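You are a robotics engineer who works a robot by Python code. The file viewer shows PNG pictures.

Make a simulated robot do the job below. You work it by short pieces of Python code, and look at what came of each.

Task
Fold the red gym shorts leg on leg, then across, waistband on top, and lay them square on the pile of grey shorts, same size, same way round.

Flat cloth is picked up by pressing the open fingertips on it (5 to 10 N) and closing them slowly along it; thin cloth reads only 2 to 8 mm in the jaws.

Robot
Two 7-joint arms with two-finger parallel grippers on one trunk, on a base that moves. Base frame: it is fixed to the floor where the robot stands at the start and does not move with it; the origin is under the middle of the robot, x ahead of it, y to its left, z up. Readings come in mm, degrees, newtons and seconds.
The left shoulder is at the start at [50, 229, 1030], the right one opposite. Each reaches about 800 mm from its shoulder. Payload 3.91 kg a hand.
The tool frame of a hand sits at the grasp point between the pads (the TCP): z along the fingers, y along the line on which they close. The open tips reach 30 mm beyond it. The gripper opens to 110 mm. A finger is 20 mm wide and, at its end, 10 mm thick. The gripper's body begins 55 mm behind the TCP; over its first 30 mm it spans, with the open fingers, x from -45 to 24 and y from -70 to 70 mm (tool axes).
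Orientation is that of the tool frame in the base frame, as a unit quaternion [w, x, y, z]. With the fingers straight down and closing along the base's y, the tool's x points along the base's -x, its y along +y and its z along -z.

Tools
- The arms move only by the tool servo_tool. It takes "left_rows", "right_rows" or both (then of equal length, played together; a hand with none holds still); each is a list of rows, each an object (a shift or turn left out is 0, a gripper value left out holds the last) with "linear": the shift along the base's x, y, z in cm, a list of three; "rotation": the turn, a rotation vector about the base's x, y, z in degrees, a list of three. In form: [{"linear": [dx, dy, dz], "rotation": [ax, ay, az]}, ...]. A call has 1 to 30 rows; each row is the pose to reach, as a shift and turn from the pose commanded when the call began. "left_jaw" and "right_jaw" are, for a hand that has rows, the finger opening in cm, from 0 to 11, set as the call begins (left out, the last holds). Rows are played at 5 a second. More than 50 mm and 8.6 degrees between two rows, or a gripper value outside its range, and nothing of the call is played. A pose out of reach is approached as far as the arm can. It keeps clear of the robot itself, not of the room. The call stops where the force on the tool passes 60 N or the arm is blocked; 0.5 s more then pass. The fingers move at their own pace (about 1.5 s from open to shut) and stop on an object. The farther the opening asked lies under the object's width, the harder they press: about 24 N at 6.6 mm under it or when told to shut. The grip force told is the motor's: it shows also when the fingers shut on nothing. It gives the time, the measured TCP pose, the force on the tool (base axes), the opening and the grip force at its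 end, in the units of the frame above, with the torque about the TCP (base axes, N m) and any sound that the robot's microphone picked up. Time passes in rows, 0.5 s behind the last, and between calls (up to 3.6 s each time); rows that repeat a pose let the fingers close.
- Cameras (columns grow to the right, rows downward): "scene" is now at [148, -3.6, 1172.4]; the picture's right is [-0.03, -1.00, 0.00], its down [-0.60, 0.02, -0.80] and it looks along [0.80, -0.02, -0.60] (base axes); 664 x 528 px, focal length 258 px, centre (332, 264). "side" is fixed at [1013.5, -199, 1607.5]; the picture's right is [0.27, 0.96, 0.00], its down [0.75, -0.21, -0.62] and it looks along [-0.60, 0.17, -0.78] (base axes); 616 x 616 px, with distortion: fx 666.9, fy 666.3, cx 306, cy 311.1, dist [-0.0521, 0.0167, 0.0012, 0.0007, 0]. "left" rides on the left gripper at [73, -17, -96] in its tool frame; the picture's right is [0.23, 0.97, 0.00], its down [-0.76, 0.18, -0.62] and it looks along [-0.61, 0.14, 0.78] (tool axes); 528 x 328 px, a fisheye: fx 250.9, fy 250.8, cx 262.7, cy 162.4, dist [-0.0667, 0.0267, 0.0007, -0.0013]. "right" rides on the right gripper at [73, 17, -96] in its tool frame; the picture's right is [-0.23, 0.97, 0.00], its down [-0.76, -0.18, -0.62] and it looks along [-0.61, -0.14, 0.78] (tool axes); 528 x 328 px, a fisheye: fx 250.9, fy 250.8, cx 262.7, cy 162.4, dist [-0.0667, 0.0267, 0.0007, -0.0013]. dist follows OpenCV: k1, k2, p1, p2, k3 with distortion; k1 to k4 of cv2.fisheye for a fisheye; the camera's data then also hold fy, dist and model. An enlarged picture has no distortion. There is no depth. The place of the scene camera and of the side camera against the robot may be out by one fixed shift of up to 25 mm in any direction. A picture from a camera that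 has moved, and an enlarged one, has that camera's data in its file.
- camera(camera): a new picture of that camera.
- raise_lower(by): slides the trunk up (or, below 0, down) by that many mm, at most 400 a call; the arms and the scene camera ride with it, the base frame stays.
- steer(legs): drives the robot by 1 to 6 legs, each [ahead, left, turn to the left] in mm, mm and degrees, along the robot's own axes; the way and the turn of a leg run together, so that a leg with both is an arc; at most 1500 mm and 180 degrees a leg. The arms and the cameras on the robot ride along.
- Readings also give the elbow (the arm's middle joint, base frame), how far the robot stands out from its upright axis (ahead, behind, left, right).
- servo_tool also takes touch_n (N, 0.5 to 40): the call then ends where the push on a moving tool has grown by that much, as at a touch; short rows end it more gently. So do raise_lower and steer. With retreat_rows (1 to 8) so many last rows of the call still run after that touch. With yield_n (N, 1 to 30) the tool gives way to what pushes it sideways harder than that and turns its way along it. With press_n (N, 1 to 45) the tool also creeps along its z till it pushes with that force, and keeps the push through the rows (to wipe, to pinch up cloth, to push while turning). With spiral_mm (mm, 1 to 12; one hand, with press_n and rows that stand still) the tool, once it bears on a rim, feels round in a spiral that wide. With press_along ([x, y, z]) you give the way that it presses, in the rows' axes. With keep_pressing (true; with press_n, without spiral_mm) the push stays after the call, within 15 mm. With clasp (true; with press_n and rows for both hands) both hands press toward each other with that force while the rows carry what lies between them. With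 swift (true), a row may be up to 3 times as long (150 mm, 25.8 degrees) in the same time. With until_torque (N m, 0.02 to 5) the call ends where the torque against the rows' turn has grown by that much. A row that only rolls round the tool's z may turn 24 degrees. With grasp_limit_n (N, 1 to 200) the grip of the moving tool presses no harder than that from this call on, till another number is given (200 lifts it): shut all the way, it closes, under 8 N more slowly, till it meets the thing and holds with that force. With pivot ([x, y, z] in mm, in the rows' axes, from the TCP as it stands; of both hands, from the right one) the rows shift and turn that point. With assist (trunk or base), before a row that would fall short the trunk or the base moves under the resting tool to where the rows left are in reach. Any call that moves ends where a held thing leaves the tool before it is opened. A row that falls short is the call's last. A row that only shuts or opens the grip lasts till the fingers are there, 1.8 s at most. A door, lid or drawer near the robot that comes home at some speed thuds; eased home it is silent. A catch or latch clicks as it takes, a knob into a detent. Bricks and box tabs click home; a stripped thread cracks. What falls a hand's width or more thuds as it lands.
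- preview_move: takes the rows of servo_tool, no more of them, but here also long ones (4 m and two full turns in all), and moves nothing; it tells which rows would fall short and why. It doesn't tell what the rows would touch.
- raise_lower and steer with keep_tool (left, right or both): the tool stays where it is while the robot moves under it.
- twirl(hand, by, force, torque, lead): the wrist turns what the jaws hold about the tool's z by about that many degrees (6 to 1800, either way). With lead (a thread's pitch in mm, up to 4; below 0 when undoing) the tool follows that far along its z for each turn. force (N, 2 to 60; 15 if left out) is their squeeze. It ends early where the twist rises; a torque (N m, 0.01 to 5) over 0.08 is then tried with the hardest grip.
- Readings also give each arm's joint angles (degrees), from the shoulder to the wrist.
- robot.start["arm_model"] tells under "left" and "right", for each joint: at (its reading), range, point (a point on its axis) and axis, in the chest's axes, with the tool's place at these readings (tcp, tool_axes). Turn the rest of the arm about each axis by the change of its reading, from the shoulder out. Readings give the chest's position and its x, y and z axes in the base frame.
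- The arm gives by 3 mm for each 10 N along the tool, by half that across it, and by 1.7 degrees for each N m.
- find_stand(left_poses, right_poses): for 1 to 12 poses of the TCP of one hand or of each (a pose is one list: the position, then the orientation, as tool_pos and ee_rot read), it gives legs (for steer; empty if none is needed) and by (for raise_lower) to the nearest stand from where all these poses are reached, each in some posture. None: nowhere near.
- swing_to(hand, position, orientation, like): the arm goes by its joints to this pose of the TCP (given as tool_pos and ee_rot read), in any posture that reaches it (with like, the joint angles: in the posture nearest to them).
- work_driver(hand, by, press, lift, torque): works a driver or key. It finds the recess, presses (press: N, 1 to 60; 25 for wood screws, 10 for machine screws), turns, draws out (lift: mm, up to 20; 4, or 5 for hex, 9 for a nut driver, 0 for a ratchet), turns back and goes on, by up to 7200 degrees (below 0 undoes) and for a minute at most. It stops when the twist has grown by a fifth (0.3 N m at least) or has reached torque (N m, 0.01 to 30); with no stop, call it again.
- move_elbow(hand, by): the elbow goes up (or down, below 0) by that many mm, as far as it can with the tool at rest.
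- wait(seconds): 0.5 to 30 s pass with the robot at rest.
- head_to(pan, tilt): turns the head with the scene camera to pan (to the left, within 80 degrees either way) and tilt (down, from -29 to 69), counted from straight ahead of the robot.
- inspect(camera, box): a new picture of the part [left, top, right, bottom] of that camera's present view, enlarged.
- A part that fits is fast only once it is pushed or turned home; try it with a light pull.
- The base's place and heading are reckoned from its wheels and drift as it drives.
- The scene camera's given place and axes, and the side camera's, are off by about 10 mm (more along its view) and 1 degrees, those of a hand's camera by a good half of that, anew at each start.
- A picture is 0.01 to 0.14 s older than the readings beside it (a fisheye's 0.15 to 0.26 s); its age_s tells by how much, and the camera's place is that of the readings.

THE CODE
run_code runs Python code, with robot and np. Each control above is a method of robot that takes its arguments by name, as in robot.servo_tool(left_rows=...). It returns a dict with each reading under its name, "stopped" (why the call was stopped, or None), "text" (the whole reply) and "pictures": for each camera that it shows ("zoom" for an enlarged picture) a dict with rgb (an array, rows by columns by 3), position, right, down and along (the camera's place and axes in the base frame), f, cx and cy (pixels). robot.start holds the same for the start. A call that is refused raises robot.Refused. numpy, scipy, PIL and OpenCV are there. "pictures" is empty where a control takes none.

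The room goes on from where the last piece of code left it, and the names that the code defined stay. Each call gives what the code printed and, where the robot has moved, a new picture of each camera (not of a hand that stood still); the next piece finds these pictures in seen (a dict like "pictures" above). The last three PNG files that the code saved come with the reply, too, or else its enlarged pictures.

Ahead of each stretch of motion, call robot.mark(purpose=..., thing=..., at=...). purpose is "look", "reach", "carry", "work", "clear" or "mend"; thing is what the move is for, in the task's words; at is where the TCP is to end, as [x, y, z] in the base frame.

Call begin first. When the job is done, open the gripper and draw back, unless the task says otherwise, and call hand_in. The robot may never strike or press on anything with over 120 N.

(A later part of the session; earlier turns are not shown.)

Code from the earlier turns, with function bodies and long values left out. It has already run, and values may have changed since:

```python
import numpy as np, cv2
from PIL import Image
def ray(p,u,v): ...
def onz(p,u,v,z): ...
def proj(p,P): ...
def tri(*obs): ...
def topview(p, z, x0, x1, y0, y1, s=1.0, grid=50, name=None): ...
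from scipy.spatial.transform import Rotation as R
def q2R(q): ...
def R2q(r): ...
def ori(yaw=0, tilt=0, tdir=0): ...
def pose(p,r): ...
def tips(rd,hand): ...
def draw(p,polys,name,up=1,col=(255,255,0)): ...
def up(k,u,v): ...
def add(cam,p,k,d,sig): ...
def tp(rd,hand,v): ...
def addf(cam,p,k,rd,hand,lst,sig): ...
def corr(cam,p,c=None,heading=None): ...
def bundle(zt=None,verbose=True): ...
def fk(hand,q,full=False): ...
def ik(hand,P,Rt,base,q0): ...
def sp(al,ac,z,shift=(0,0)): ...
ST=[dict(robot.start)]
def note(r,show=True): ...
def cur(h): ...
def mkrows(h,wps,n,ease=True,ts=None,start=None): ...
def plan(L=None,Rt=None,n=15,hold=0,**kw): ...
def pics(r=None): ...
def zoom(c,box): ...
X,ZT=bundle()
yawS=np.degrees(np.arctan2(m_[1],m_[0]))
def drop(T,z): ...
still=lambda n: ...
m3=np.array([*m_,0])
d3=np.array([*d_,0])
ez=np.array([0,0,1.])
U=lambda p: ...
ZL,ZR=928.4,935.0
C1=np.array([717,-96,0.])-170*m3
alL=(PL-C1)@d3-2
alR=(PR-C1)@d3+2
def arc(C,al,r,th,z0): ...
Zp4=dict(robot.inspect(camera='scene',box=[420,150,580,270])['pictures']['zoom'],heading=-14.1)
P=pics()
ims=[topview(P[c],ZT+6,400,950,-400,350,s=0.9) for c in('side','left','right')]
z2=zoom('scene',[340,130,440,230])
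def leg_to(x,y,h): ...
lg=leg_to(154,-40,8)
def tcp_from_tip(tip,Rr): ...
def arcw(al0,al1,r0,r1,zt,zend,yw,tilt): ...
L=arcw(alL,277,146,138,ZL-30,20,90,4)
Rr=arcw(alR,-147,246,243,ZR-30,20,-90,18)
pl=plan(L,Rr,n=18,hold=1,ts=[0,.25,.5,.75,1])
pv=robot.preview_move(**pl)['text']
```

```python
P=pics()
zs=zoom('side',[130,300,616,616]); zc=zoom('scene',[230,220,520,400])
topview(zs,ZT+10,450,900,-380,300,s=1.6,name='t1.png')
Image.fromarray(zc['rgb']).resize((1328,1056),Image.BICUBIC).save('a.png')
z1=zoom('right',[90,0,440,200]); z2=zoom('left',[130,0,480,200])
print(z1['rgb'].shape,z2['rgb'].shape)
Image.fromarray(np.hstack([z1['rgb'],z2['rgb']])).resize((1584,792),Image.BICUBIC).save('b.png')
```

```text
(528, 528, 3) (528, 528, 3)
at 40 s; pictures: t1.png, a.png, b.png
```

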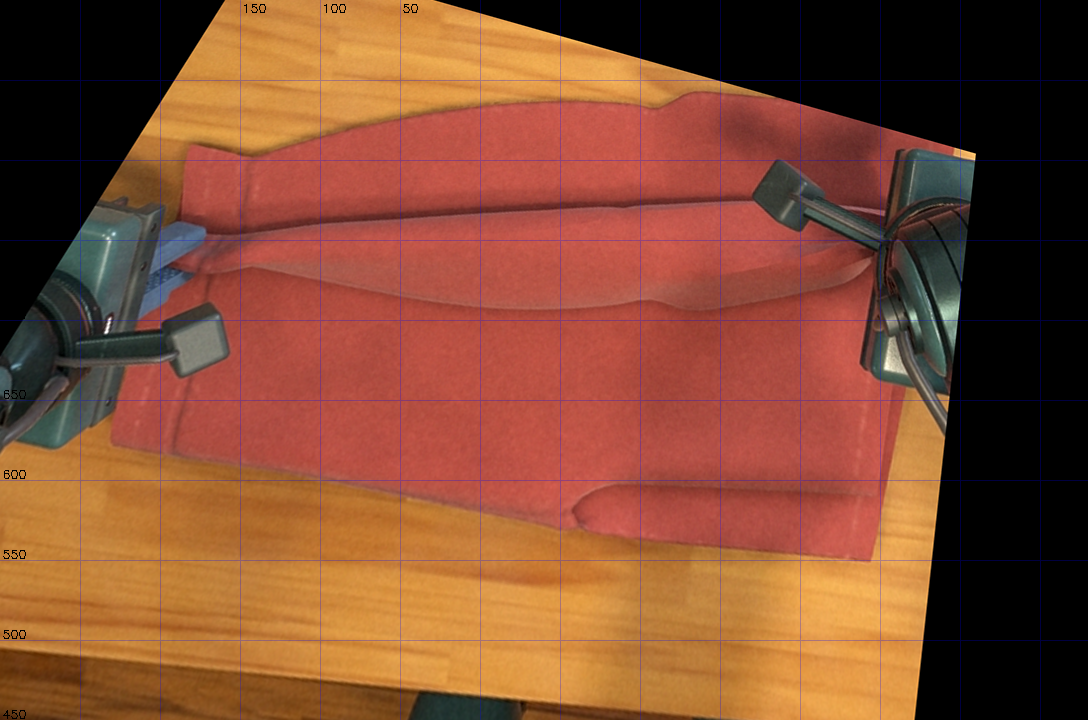

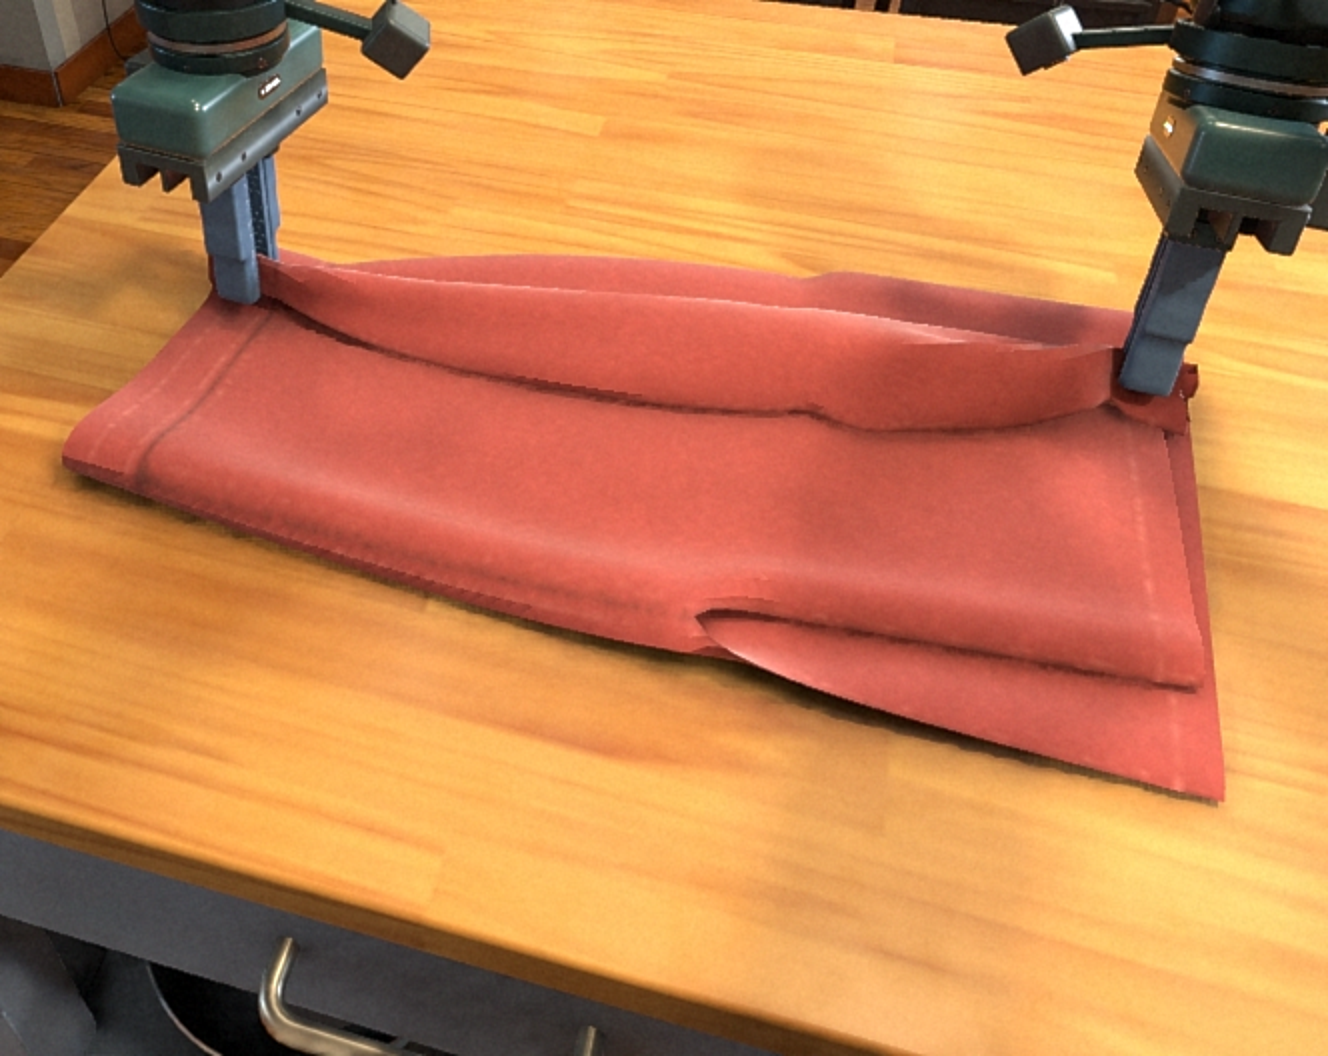

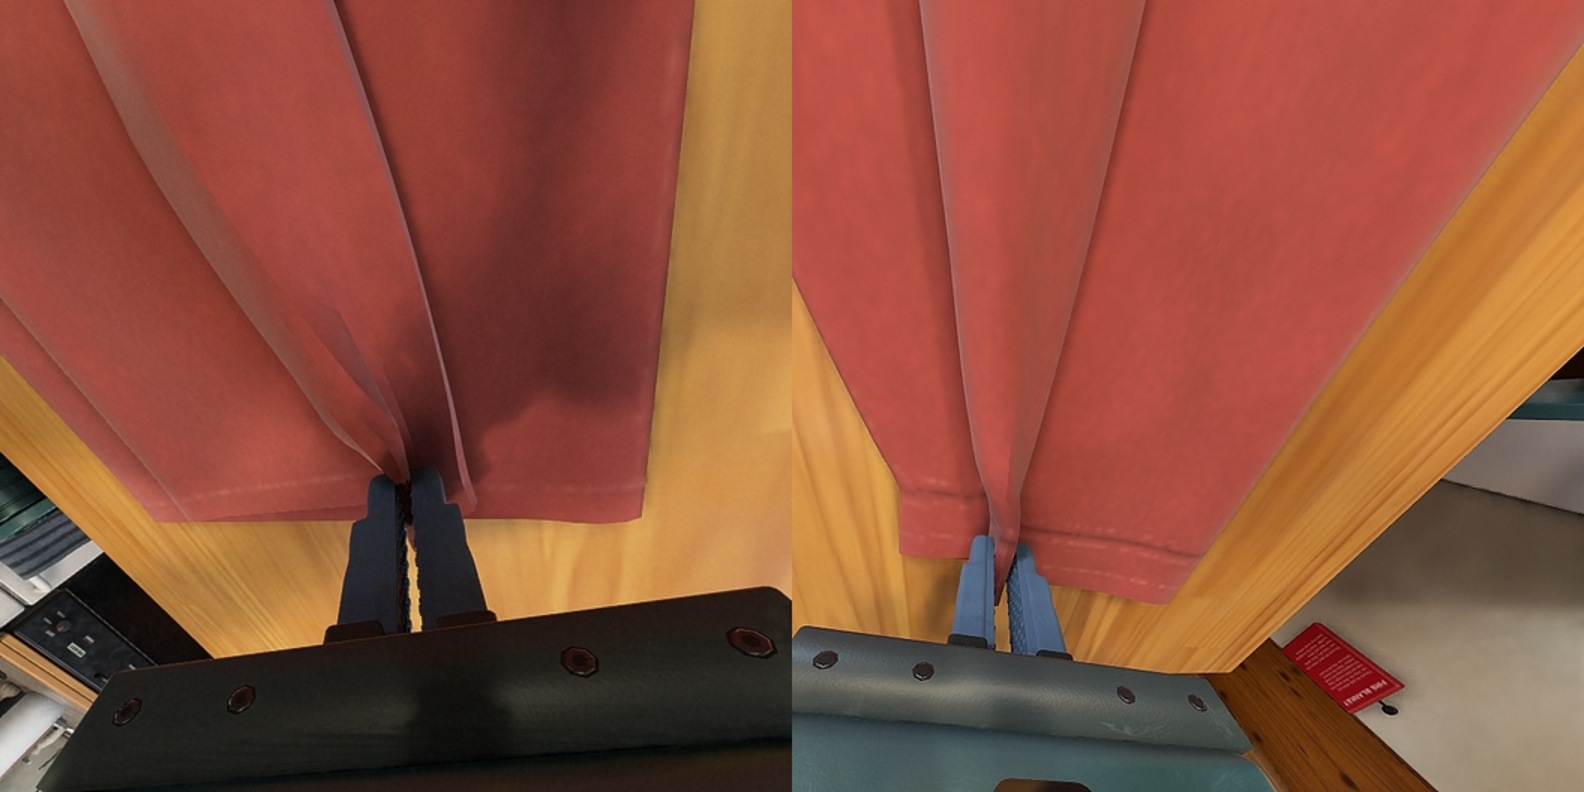

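```python
PL,RL=cur('left'); PR,RR=cur('right')
tL=PL+RL.apply([0,0,30]); tR=PR+RR.apply([0,0,30])
def w(tip,yw,t): 
    r_=ori(yawS+yw+1.5,t,yawS); return (tcp_from_tip(tip,r_),r_)
L=[w(tL+6*m3,90,-2),w(tL+28*m3+2*ez,90,5),w(tL+52*m3+18*ez,90,11),w(tL+30*m3+110*ez,90,8)]
Rr=[w(tR+6*m3,-90,-16),w(tR+30*m3+2*ez,-90,-10),w(tR+62*m3+20*ez,-90,-2),w(tR+50*m3+110*ez,-90,0)]
pl=plan(L,Rr,n=14,hold=1,ts=[0,.2,.42,.62,1],ease=False)
pv=robot.preview_move(**pl)['text']; print(pv)
if 'every row' in pv:
    robot.mark(purpose='clear',thing='red gym shorts, folded leg on leg',at=L[-1][0].tolist())
    note(robot.servo_tool(**pl,left_jaw=5.0,right_jaw=5.0))
```

```text
every row is in reach
t 43.6 stopped None base [158.5, -39.9, 7.6] chest [158.6, -40.3, 1180.3] out [690.0, 300.0, 340.0, 440.0]
  left [776.8, 174.2, 1058.6] [0.041, -0.628, 0.775, -0.052] F [0.0, 0.1, -0.3] gap 49.8 0.1 q [103.5, 11.8, -108.2, 44.7, -71.2, 81.4, -79.1]
  right [801.7, -267.9, 1064.9] [0.0, 0.779, 0.627, -0.002] F [-0.2, 0.0, 0.6] gap 50.4 0.0 q [111.5, 29.8, -124.1, 51.0, -61.3, 85.2, -55.5]
at 44 s; pictures: scene, right, left, side
```

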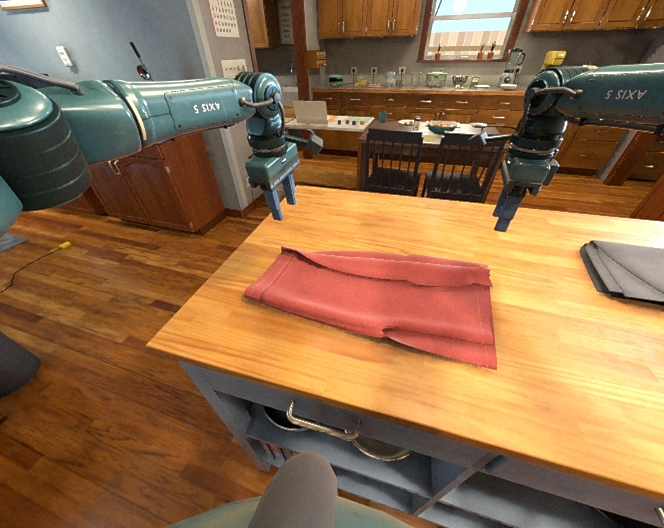

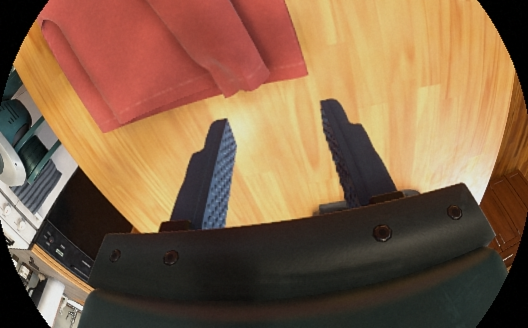

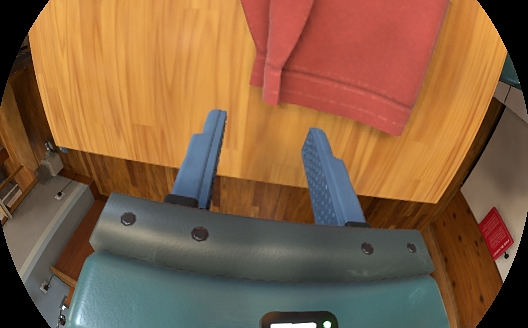

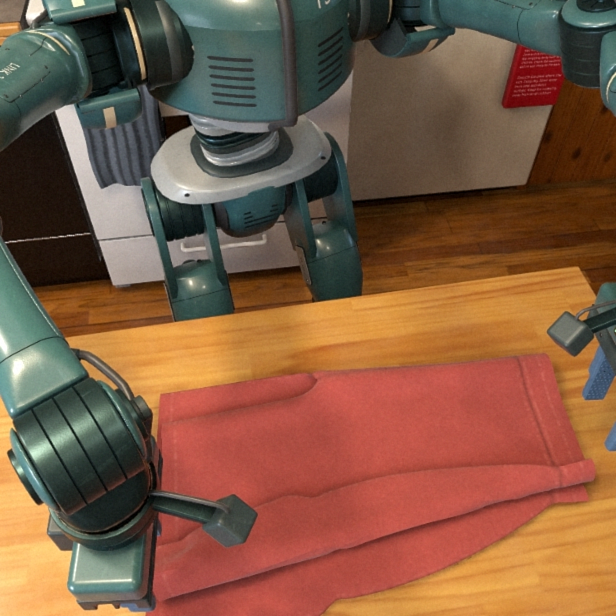

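```python
P=pics()
zs=zoom('side',[130,300,616,616]); zc=zoom('scene',[230,220,520,400])
topview(zs,ZT+12,450,900,-380,300,s=1.6,name='t1.png')
Image.fromarray(zc['rgb']).resize((1328,1056),Image.BICUBIC).save('a.png')
z1=zoom('right',[90,0,330,150]); z2=zoom('left',[220,0,440,150])
Image.fromarray(np.hstack([z1['rgb'],z2['rgb']])).resize((1584,792),Image.BICUBIC).save('b.png')
```

```text
at 44 s; pictures: t1.png, a.png, b.png
```

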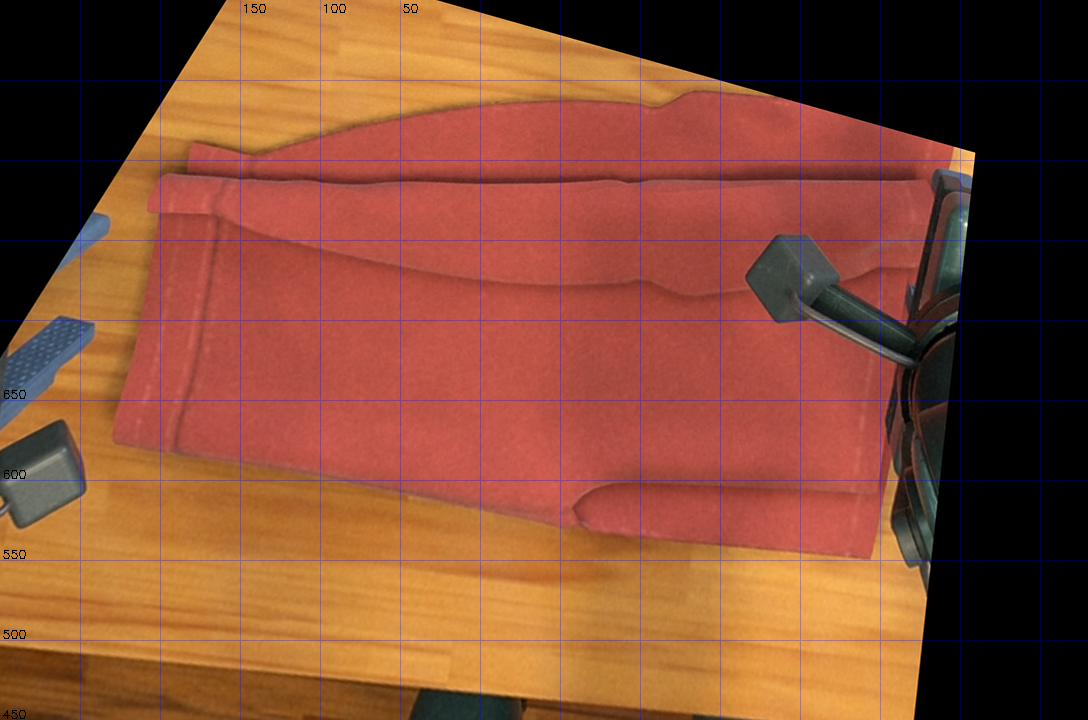

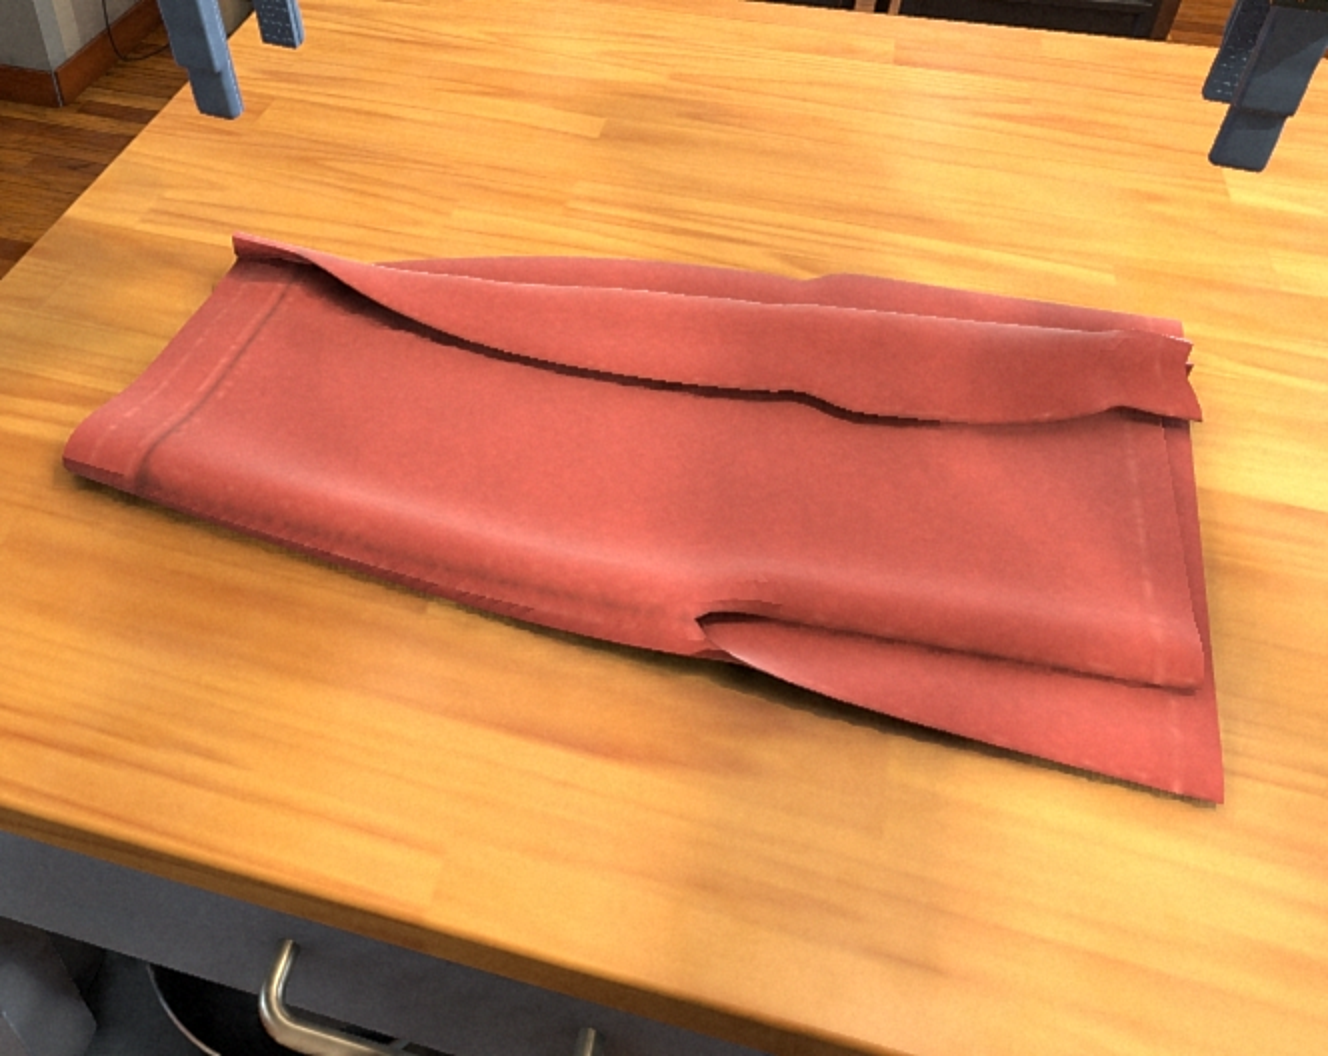

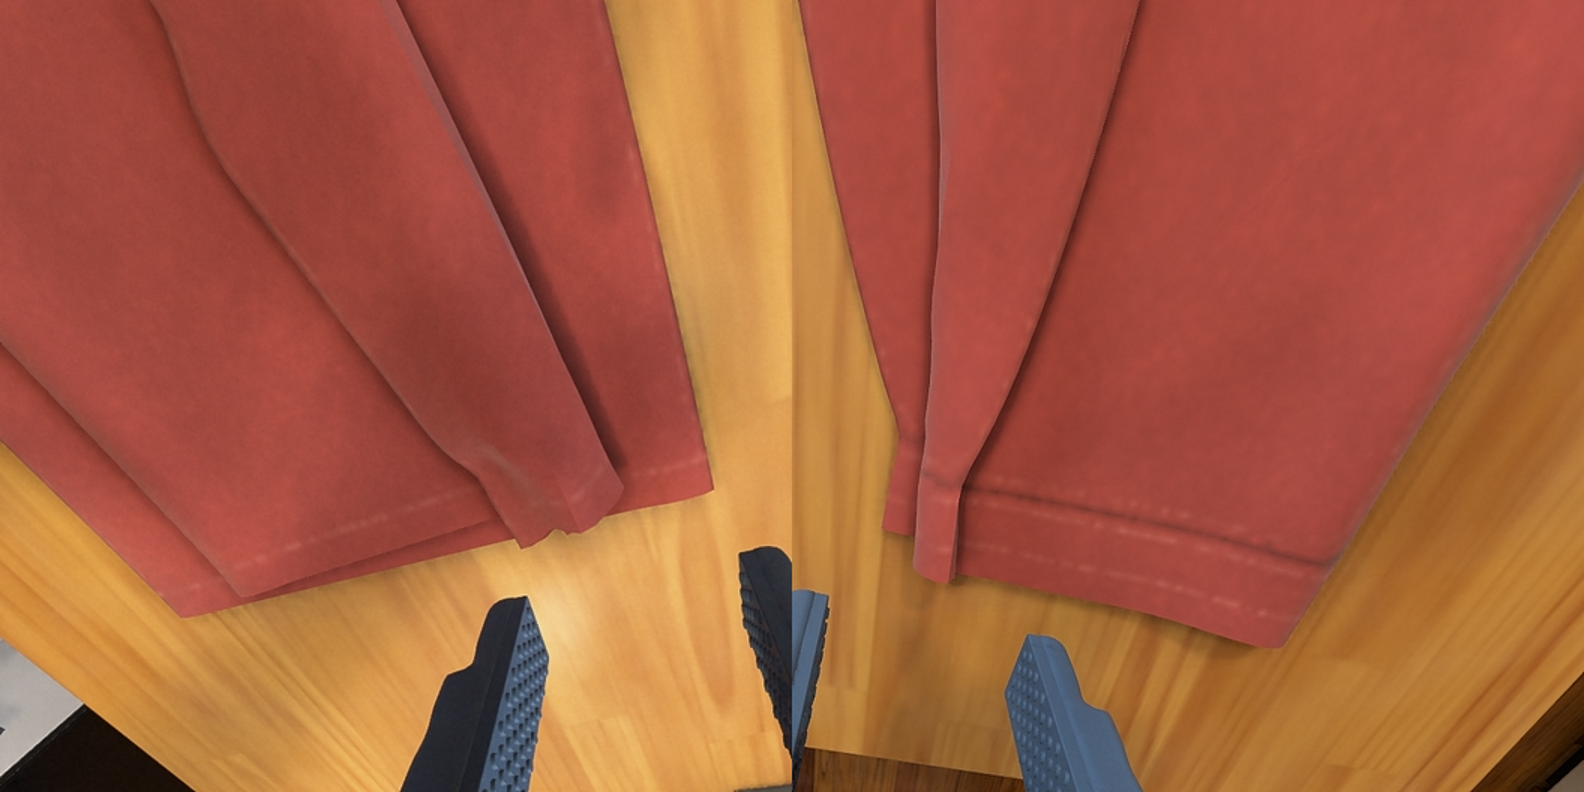

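```python
def t2side(px,py,z=ZT+12): # pixel of t1.png -> pixel of zs
    return proj(zs,[900-py/1.6,300-px/1.6,z])[0]
sc=lambda u,v:(zc,)+up(2,u,v)
rr=lambda u,v:(z1,)+up(1.5,u,v)
ll=lambda u,v:(z2,)+up(1.5,u-792,v)
F=dict(
 b_hin=[(zs,*t2side(871,558)),sc(1223,802),rr(183,617)],
 t_hin=[(zs,*t2side(879,493)),sc(1197,691),rr(243,598)],
 b_hout=[sc(1183,322),rr(714,489)],
 crotch=[(zs,*t2side(573,510)),sc(696,621)],
 fl_notch=[(zs,*t2side(648,281)),sc(805,393)],
 fl_kink=[(zs,*t2side(882,267)),sc(1116,407),rr(467,470)],
 fl_hem=[sc(1202,419),rr(521,547)],
 b_notch=[(zs,*t2side(657,107)),sc(806,280)],
 w_fold=[(zs,*t2side(114,443)),sc(63,462),ll(1282,647)],
 w_flap=[(zs,*t2side(149,211)),sc(235,252),ll(953,583)],
 b_w=[(zs,*t2side(192,143)),ll(884,528)],
 wseam_fold=[(zs,*t2side(174,452)),sc(133,486)],
)
for k,v in F.items():
    p_,e=tri(*v); print(k,p_,e,'across',((p_-C1)@m3).round(),'along',((p_-C1)@d3).round())
print(proj(P['scene'],X['NL']))
z3=zoom('scene',[440,240,520,380]); z4=zoom('side',[140,360,340,460])
Image.fromarray(z3['rgb']).save('a.png'); Image.fromarray(z4['rgb']).save('b.png')
z5=zoom('right',[80,70,170,150]); Image.fromarray(z5['rgb']).save('c.png')
```

```text
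b_hin [ 551.5 -245.2  906.4] [1.6, 2.3, 2.6] across 45.0 along -184.0
t_hin [ 594.3 -248.9  909.9] [1.5, 0.4, 1.6] across 87.0 along -178.0
b_hout [ 828.9 -302.1  904.8] [3.5, 3.5] across 328.0 along -174.0
crotch [587.2 -61.1 918.6] [1.1, 1.1] across 36.0 along 3.0
fl_notch [ 727.6 -107.2  917.1] [1.2, 1.2] across 183.0 along -8.0
fl_kink [ 738.6 -246.9  920.3] [3.3, 1.5, 4.8] across 227.0 along -141.0
fl_hem [ 740.6 -284.4  917.1] [2.6, 2.6] across 238.0 along -177.0
b_notch [ 832.  -112.2  905.7] [2.0, 2.0] across 286.0 along 12.0
w_fold [628.6 225.9 912.9] [2.8, 2.6, 3.6] across 8.0 along 292.0
w_flap [776.8 195.1 928.7] [1.6, 5.0, 5.2] across 159.0 along 297.0
b_w [810.4 184.2 905.7] [2.5, 2.5] across 194.0 along 294.0
wseam_fold [620.2 187.3 912.8] [1.4, 1.4] across 9.0 along 252.0
[[144.52088635 346.20854806]]
at 44 s; pictures: a.png, b.png, c.png
```

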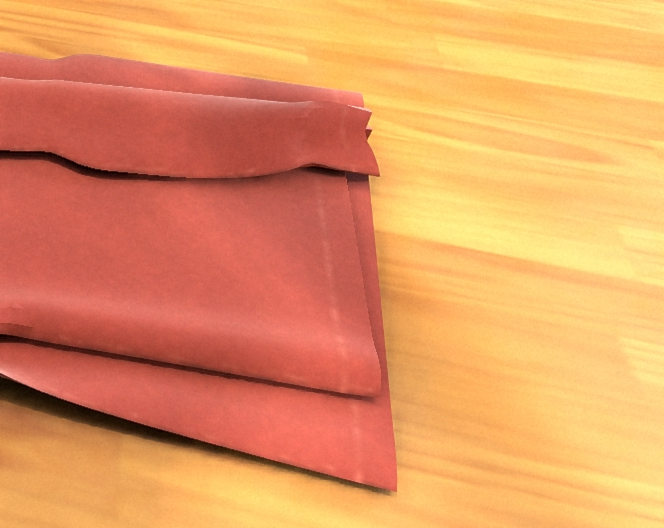

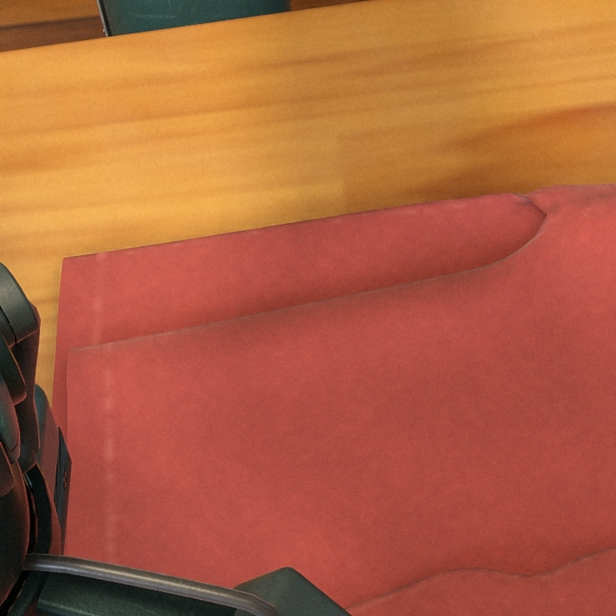

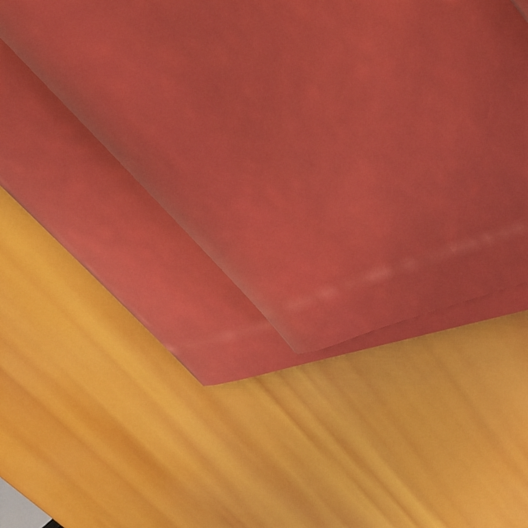

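```python
import time
PL,RL=cur('left'); PR,RR=cur('right')
OLm=ori(yawS+90+10); ORp=ori(179)
gl=np.array([617,-122,ZL+8+25.]); gr=np.array([818,-190,ZR+25.])
pl=plan([((PL+gl)/2+[0,0,25],ori(yawS+95,3,yawS)),(gl,OLm)],[((PR+gr)/2+[0,0,10],ori(-141)),(gr,ORp)],n=16,hold=1,ts=[0,.5,1])
pv=robot.preview_move(**pl)['text']; print(pv)
if 'every row' in pv:
    robot.mark(purpose='mend',thing='top leg of the red shorts lies too far over',at=(gl-[0,0,25]).tolist())
    note(robot.servo_tool(**pl,left_jaw=4.0,right_jaw=8.0))
    for h,z in(('left',ZT+12),('right',ZT+6)):
        T=tips(ST[0],h)
        draw(corr(h,robot.camera(camera=h)['pictures'][h]),T+drop(T,z),h+'.png',up=2)
```

```text
every row is in reach
t 47.2 stopped None base [158.5, -39.9, 7.6] chest [158.8, -40.4, 1179.5] out [730.0, 300.0, 300.0, 380.0]
  left [617.4, -121.3, 961.0] [0.001, -0.681, 0.733, -0.003] F [0.3, 0.0, -0.2] gap 39.9 0.1 q [101.5, -15.4, -112.5, 63.1, -67.9, 72.8, -29.1]
  right [817.6, -189.4, 959.5] [0.001, 1.0, -0.008, 0.001] F [0.0, -0.4, 0.0] gap 80.2 0.0 q [98.3, 18.5, -123.2, 42.4, -61.5, 76.2, 26.8]
at 47 s; pictures: scene, right, left, side, left.png, right.png
```

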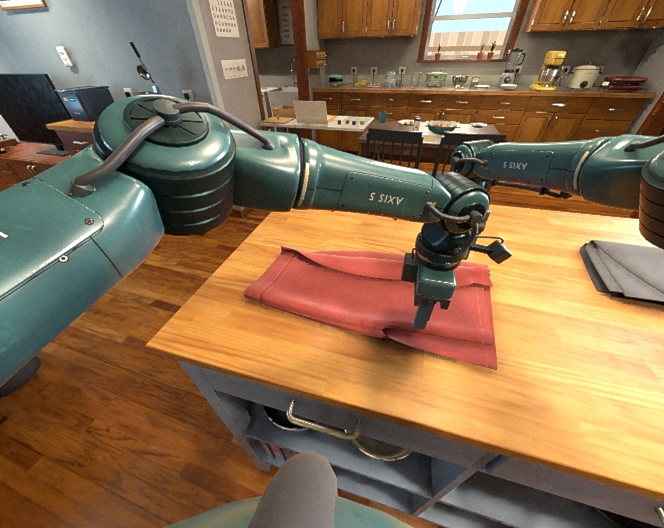

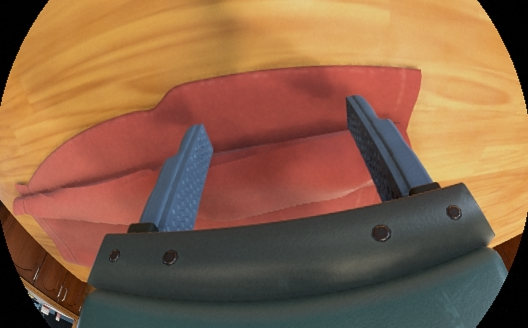

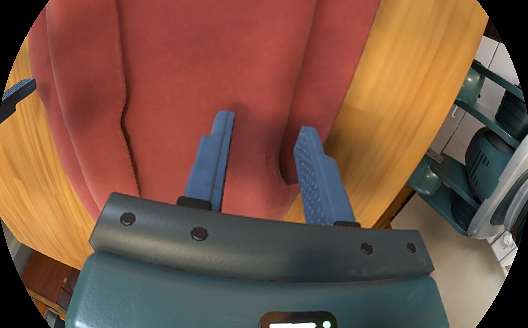

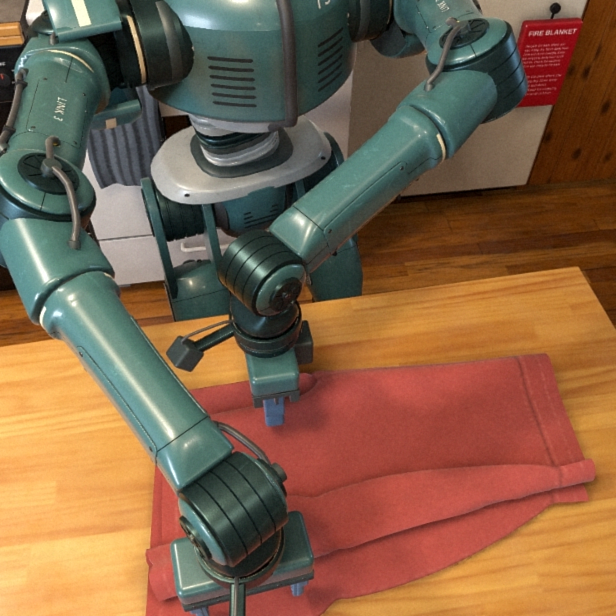

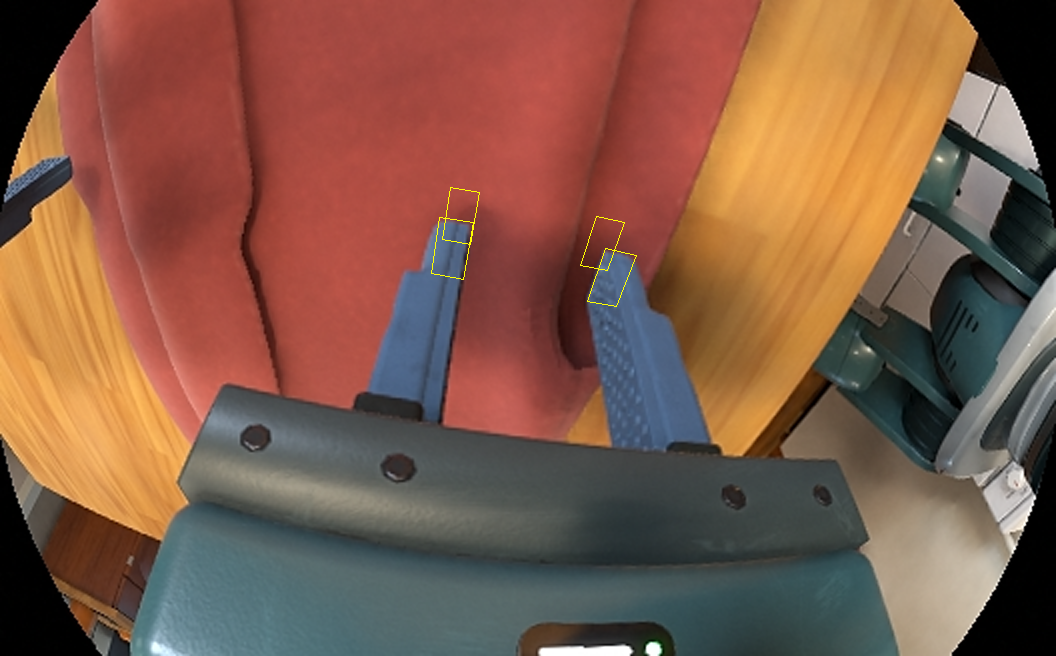

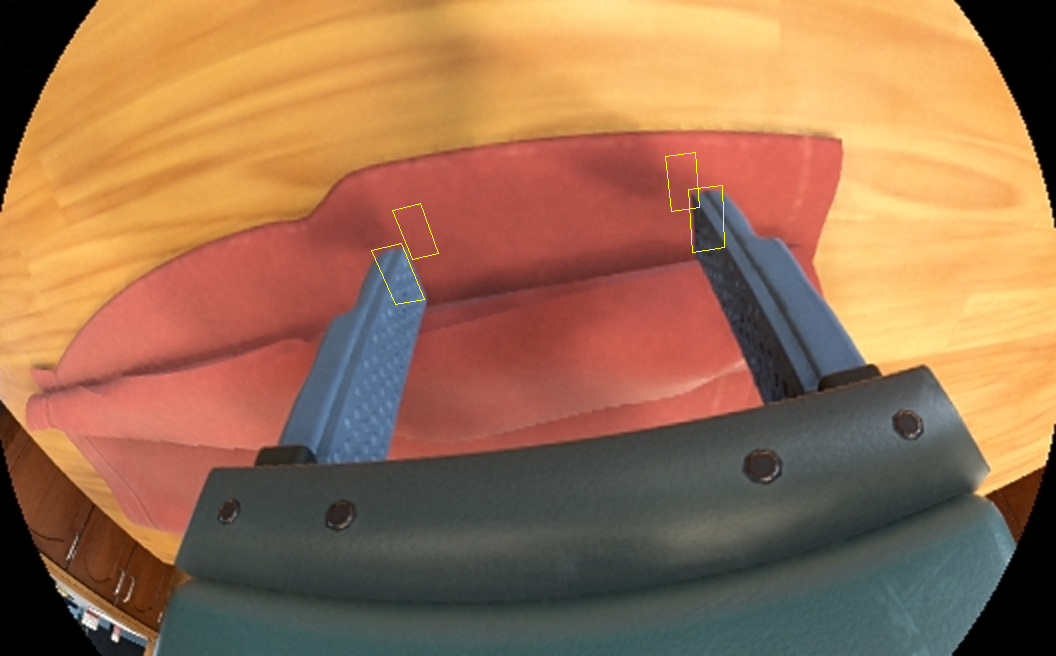

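```python
PL,RL=cur('left'); PR,RR=cur('right')
note(robot.servo_tool(**plan([(np.array([PL[0],PL[1]-3,ZL+17]),OLm)],[(np.array([PR[0]-1,PR[1],ZR+3]),ORp)],n=5),touch_n=4))
note(robot.servo_tool(right_rows=still(6),press_n=7,keep_pressing=True))
note(robot.servo_tool(left_rows=[dict(linear=[0,0,-0.15*i]) for i in range(1,13)],touch_n=1.2))
```

```text
t 48.7 stopped None base [158.5, -39.9, 7.6] chest [158.7, -40.4, 1179.5] out [730.0, 300.0, 300.0, 380.0]
  left [617.0, -124.9, 945.5] [0.0, -0.684, 0.73, 0.003] F [0.1, 0.0, -0.2] gap 39.9 0.1 q [99.5, -16.8, -113.4, 61.0, -68.3, 72.6, -29.1]
  right [816.4, -189.3, 938.2] [0.0, 1.0, -0.007, 0.001] F [-0.1, -0.4, 0.2] gap 80.2 0.0 q [96.2, 18.4, -123.3, 42.2, -62.1, 74.1, 26.8]
t 50.1 stopped None base [158.5, -39.9, 7.6] chest [157.9, -40.2, 1179.8] out [730.0, 300.0, 300.0, 380.0]
  left [616.5, -124.7, 945.7] [0.0, -0.684, 0.73, 0.002] F [0.0, 0.0, 0.2] gap 39.9 0.1 q [99.5, -16.8, -113.4, 61.0, -68.3, 72.5, -29.1]
  right [816.7, -189.4, 935.5] [-0.002, 1.0, -0.007, 0.002] F [-1.7, -0.6, 6.7] gap 80.2 0.0 q [95.7, 18.3, -123.1, 41.8, -62.1, 73.8, 26.5]
t 52.9 stopped stopped in row 11 (left hand): the force on the tool changed by as much as was asked; the commanded pose now lies on the row's line, as far along as the tool got base [158.5, -39.9, 7.6] chest [157.9, -40.2, 1179.8] out [730.0, 300.0, 300.0, 380.0]
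  left [616.2, -124.7, 932.3] [0.0, -0.684, 0.73, 0.002] F [0.9, 0.2, 1.0] gap 39.9 0.1 q [98.0, -17.0, -114.4, 60.7, -69.2, 71.4, -29.0]
  right [816.7, -189.4, 935.5] [-0.002, 1.0, -0.007, 0.002] F [-1.8, -0.9, 6.5] gap 80.2 0.2 q [95.7, 18.3, -123.1, 41.8, -62.1, 73.8, 26.5]
at 53 s; pictures: scene, right, left, side
```

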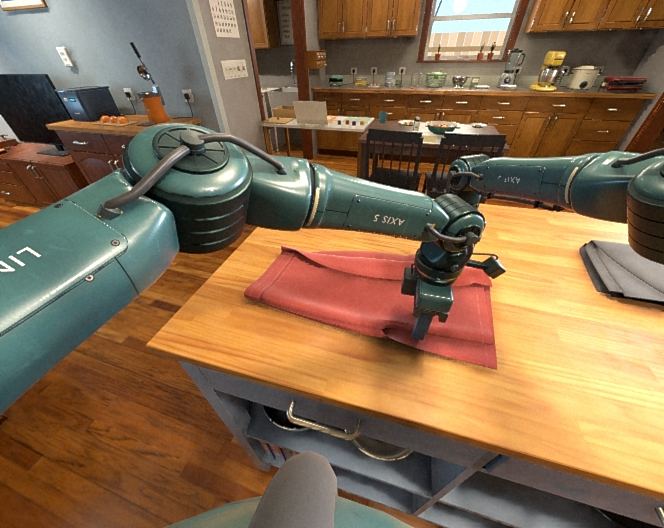

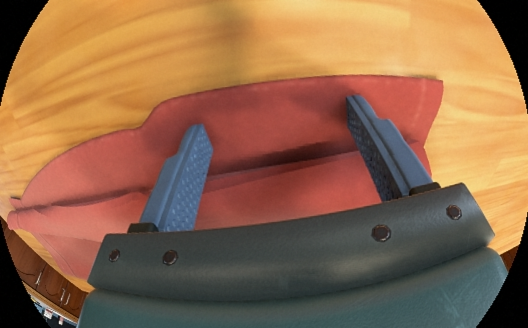

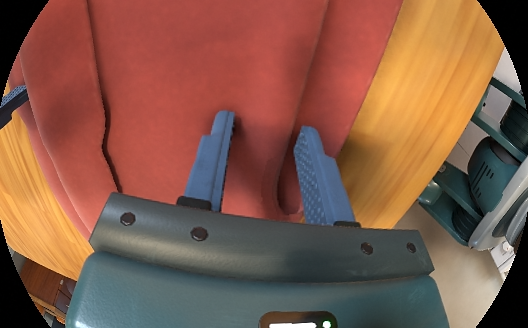

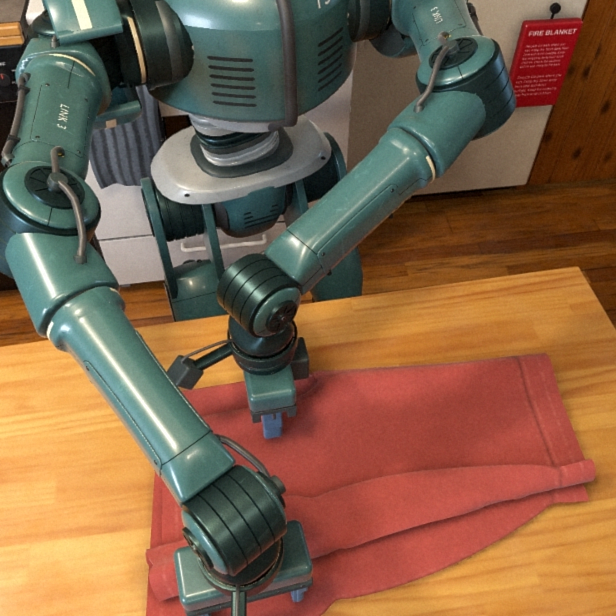

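```python
note(robot.servo_tool(left_rows=[dict(linear=[-0.1*min(i,6),0,0]) for i in range(1,9)],left_jaw=0,grasp_limit_n=7.5))
z1=zoom('left',[170,0,400,230]); Image.fromarray(z1['rgb']).save('a.png')
z2=zoom('scene',[370,290,510,380]); Image.fromarray(z2['rgb']).save('b.png')
```

```text
t 57.4 stopped None base [158.5, -39.9, 7.6] chest [158.0, -40.1, 1179.8] out [730.0, 300.0, 300.0, 380.0]
  left [610.8, -124.6, 932.3] [0.002, -0.687, 0.727, -0.001] F [1.2, 0.1, 1.0] gap 2.7 8.3 q [98.6, -16.4, -114.4, 63.0, -69.6, 70.5, -27.0]
  right [816.7, -189.4, 935.5] [-0.002, 1.0, -0.007, 0.002] F [-1.7, -0.9, 6.5] gap 80.2 0.1 q [95.7, 18.3, -123.1, 41.8, -62.1, 73.8, 26.5]
at 57 s; pictures: scene, left, side, a.png, b.png
```

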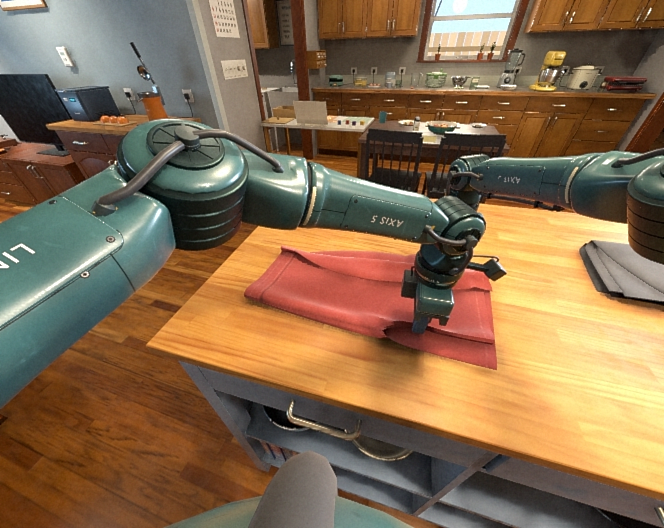

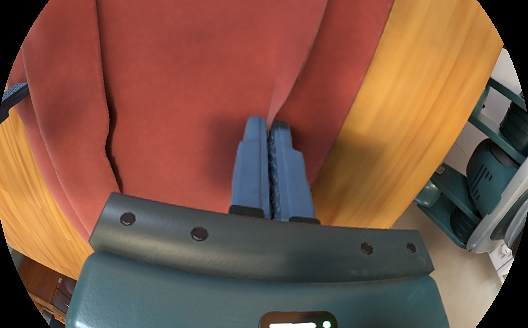

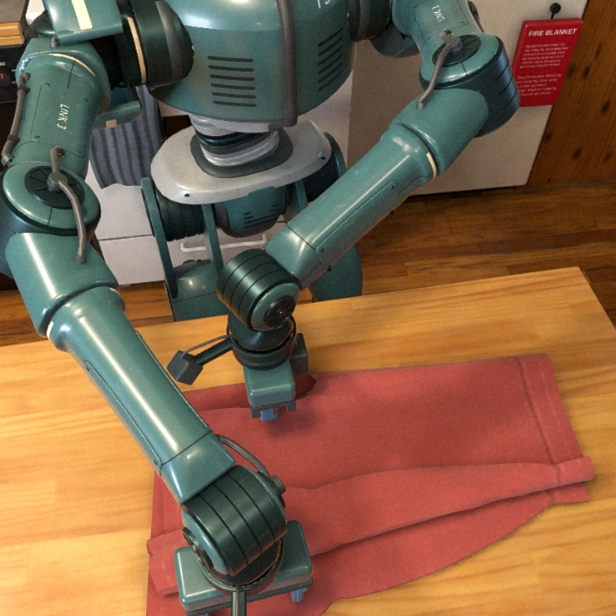

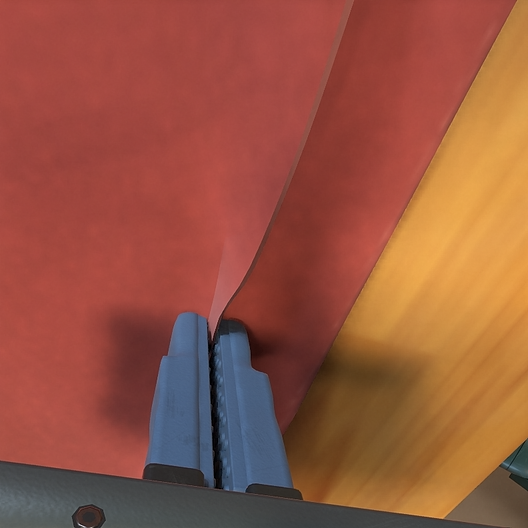

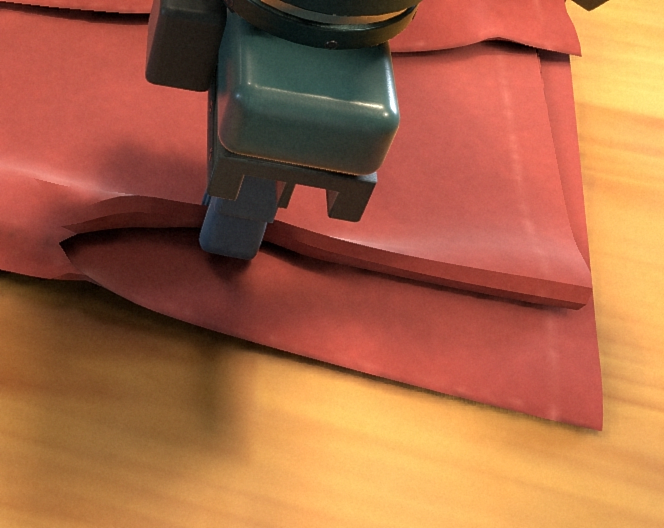

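```python
PL,RL=cur('left')
note(robot.servo_tool(**plan([(PL+6*ez-4*m3,RL),(PL+7*ez-24*m3,RL)],None,n=7,hold=1),left_jaw=0,grasp_limit_n=15))
zs=zoom('side',[130,300,616,616]); zc=zoom('scene',[230,220,520,400])
topview(zs,ZT+12,450,900,-380,300,s=1.6,name='t1.png')
z2=zoom('scene',[370,290,510,380]); Image.fromarray(z2['rgb']).save('b.png')
draw(robot.camera(camera='right')['pictures']['right'],[],'r.png',up=2)
```

```text
t 59.1 stopped None base [158.5, -39.9, 7.6] chest [158.0, -40.1, 1179.8] out [730.0, 300.0, 300.0, 380.0]
  left [587.5, -118.6, 938.6] [-0.002, -0.686, 0.727, 0.001] F [1.0, -0.2, 0.0] gap 2.5 13.6 q [101.0, -13.6, -113.8, 71.3, -69.9, 69.2, -22.2]
  right [816.7, -189.4, 935.5] [-0.002, 1.0, -0.007, 0.002] F [-1.9, -0.7, 6.4] gap 80.2 0.4 q [95.7, 18.3, -123.1, 41.8, -62.1, 73.8, 26.5]
at 59 s; pictures: scene, left, side, t1.png, b.png, r.png
```

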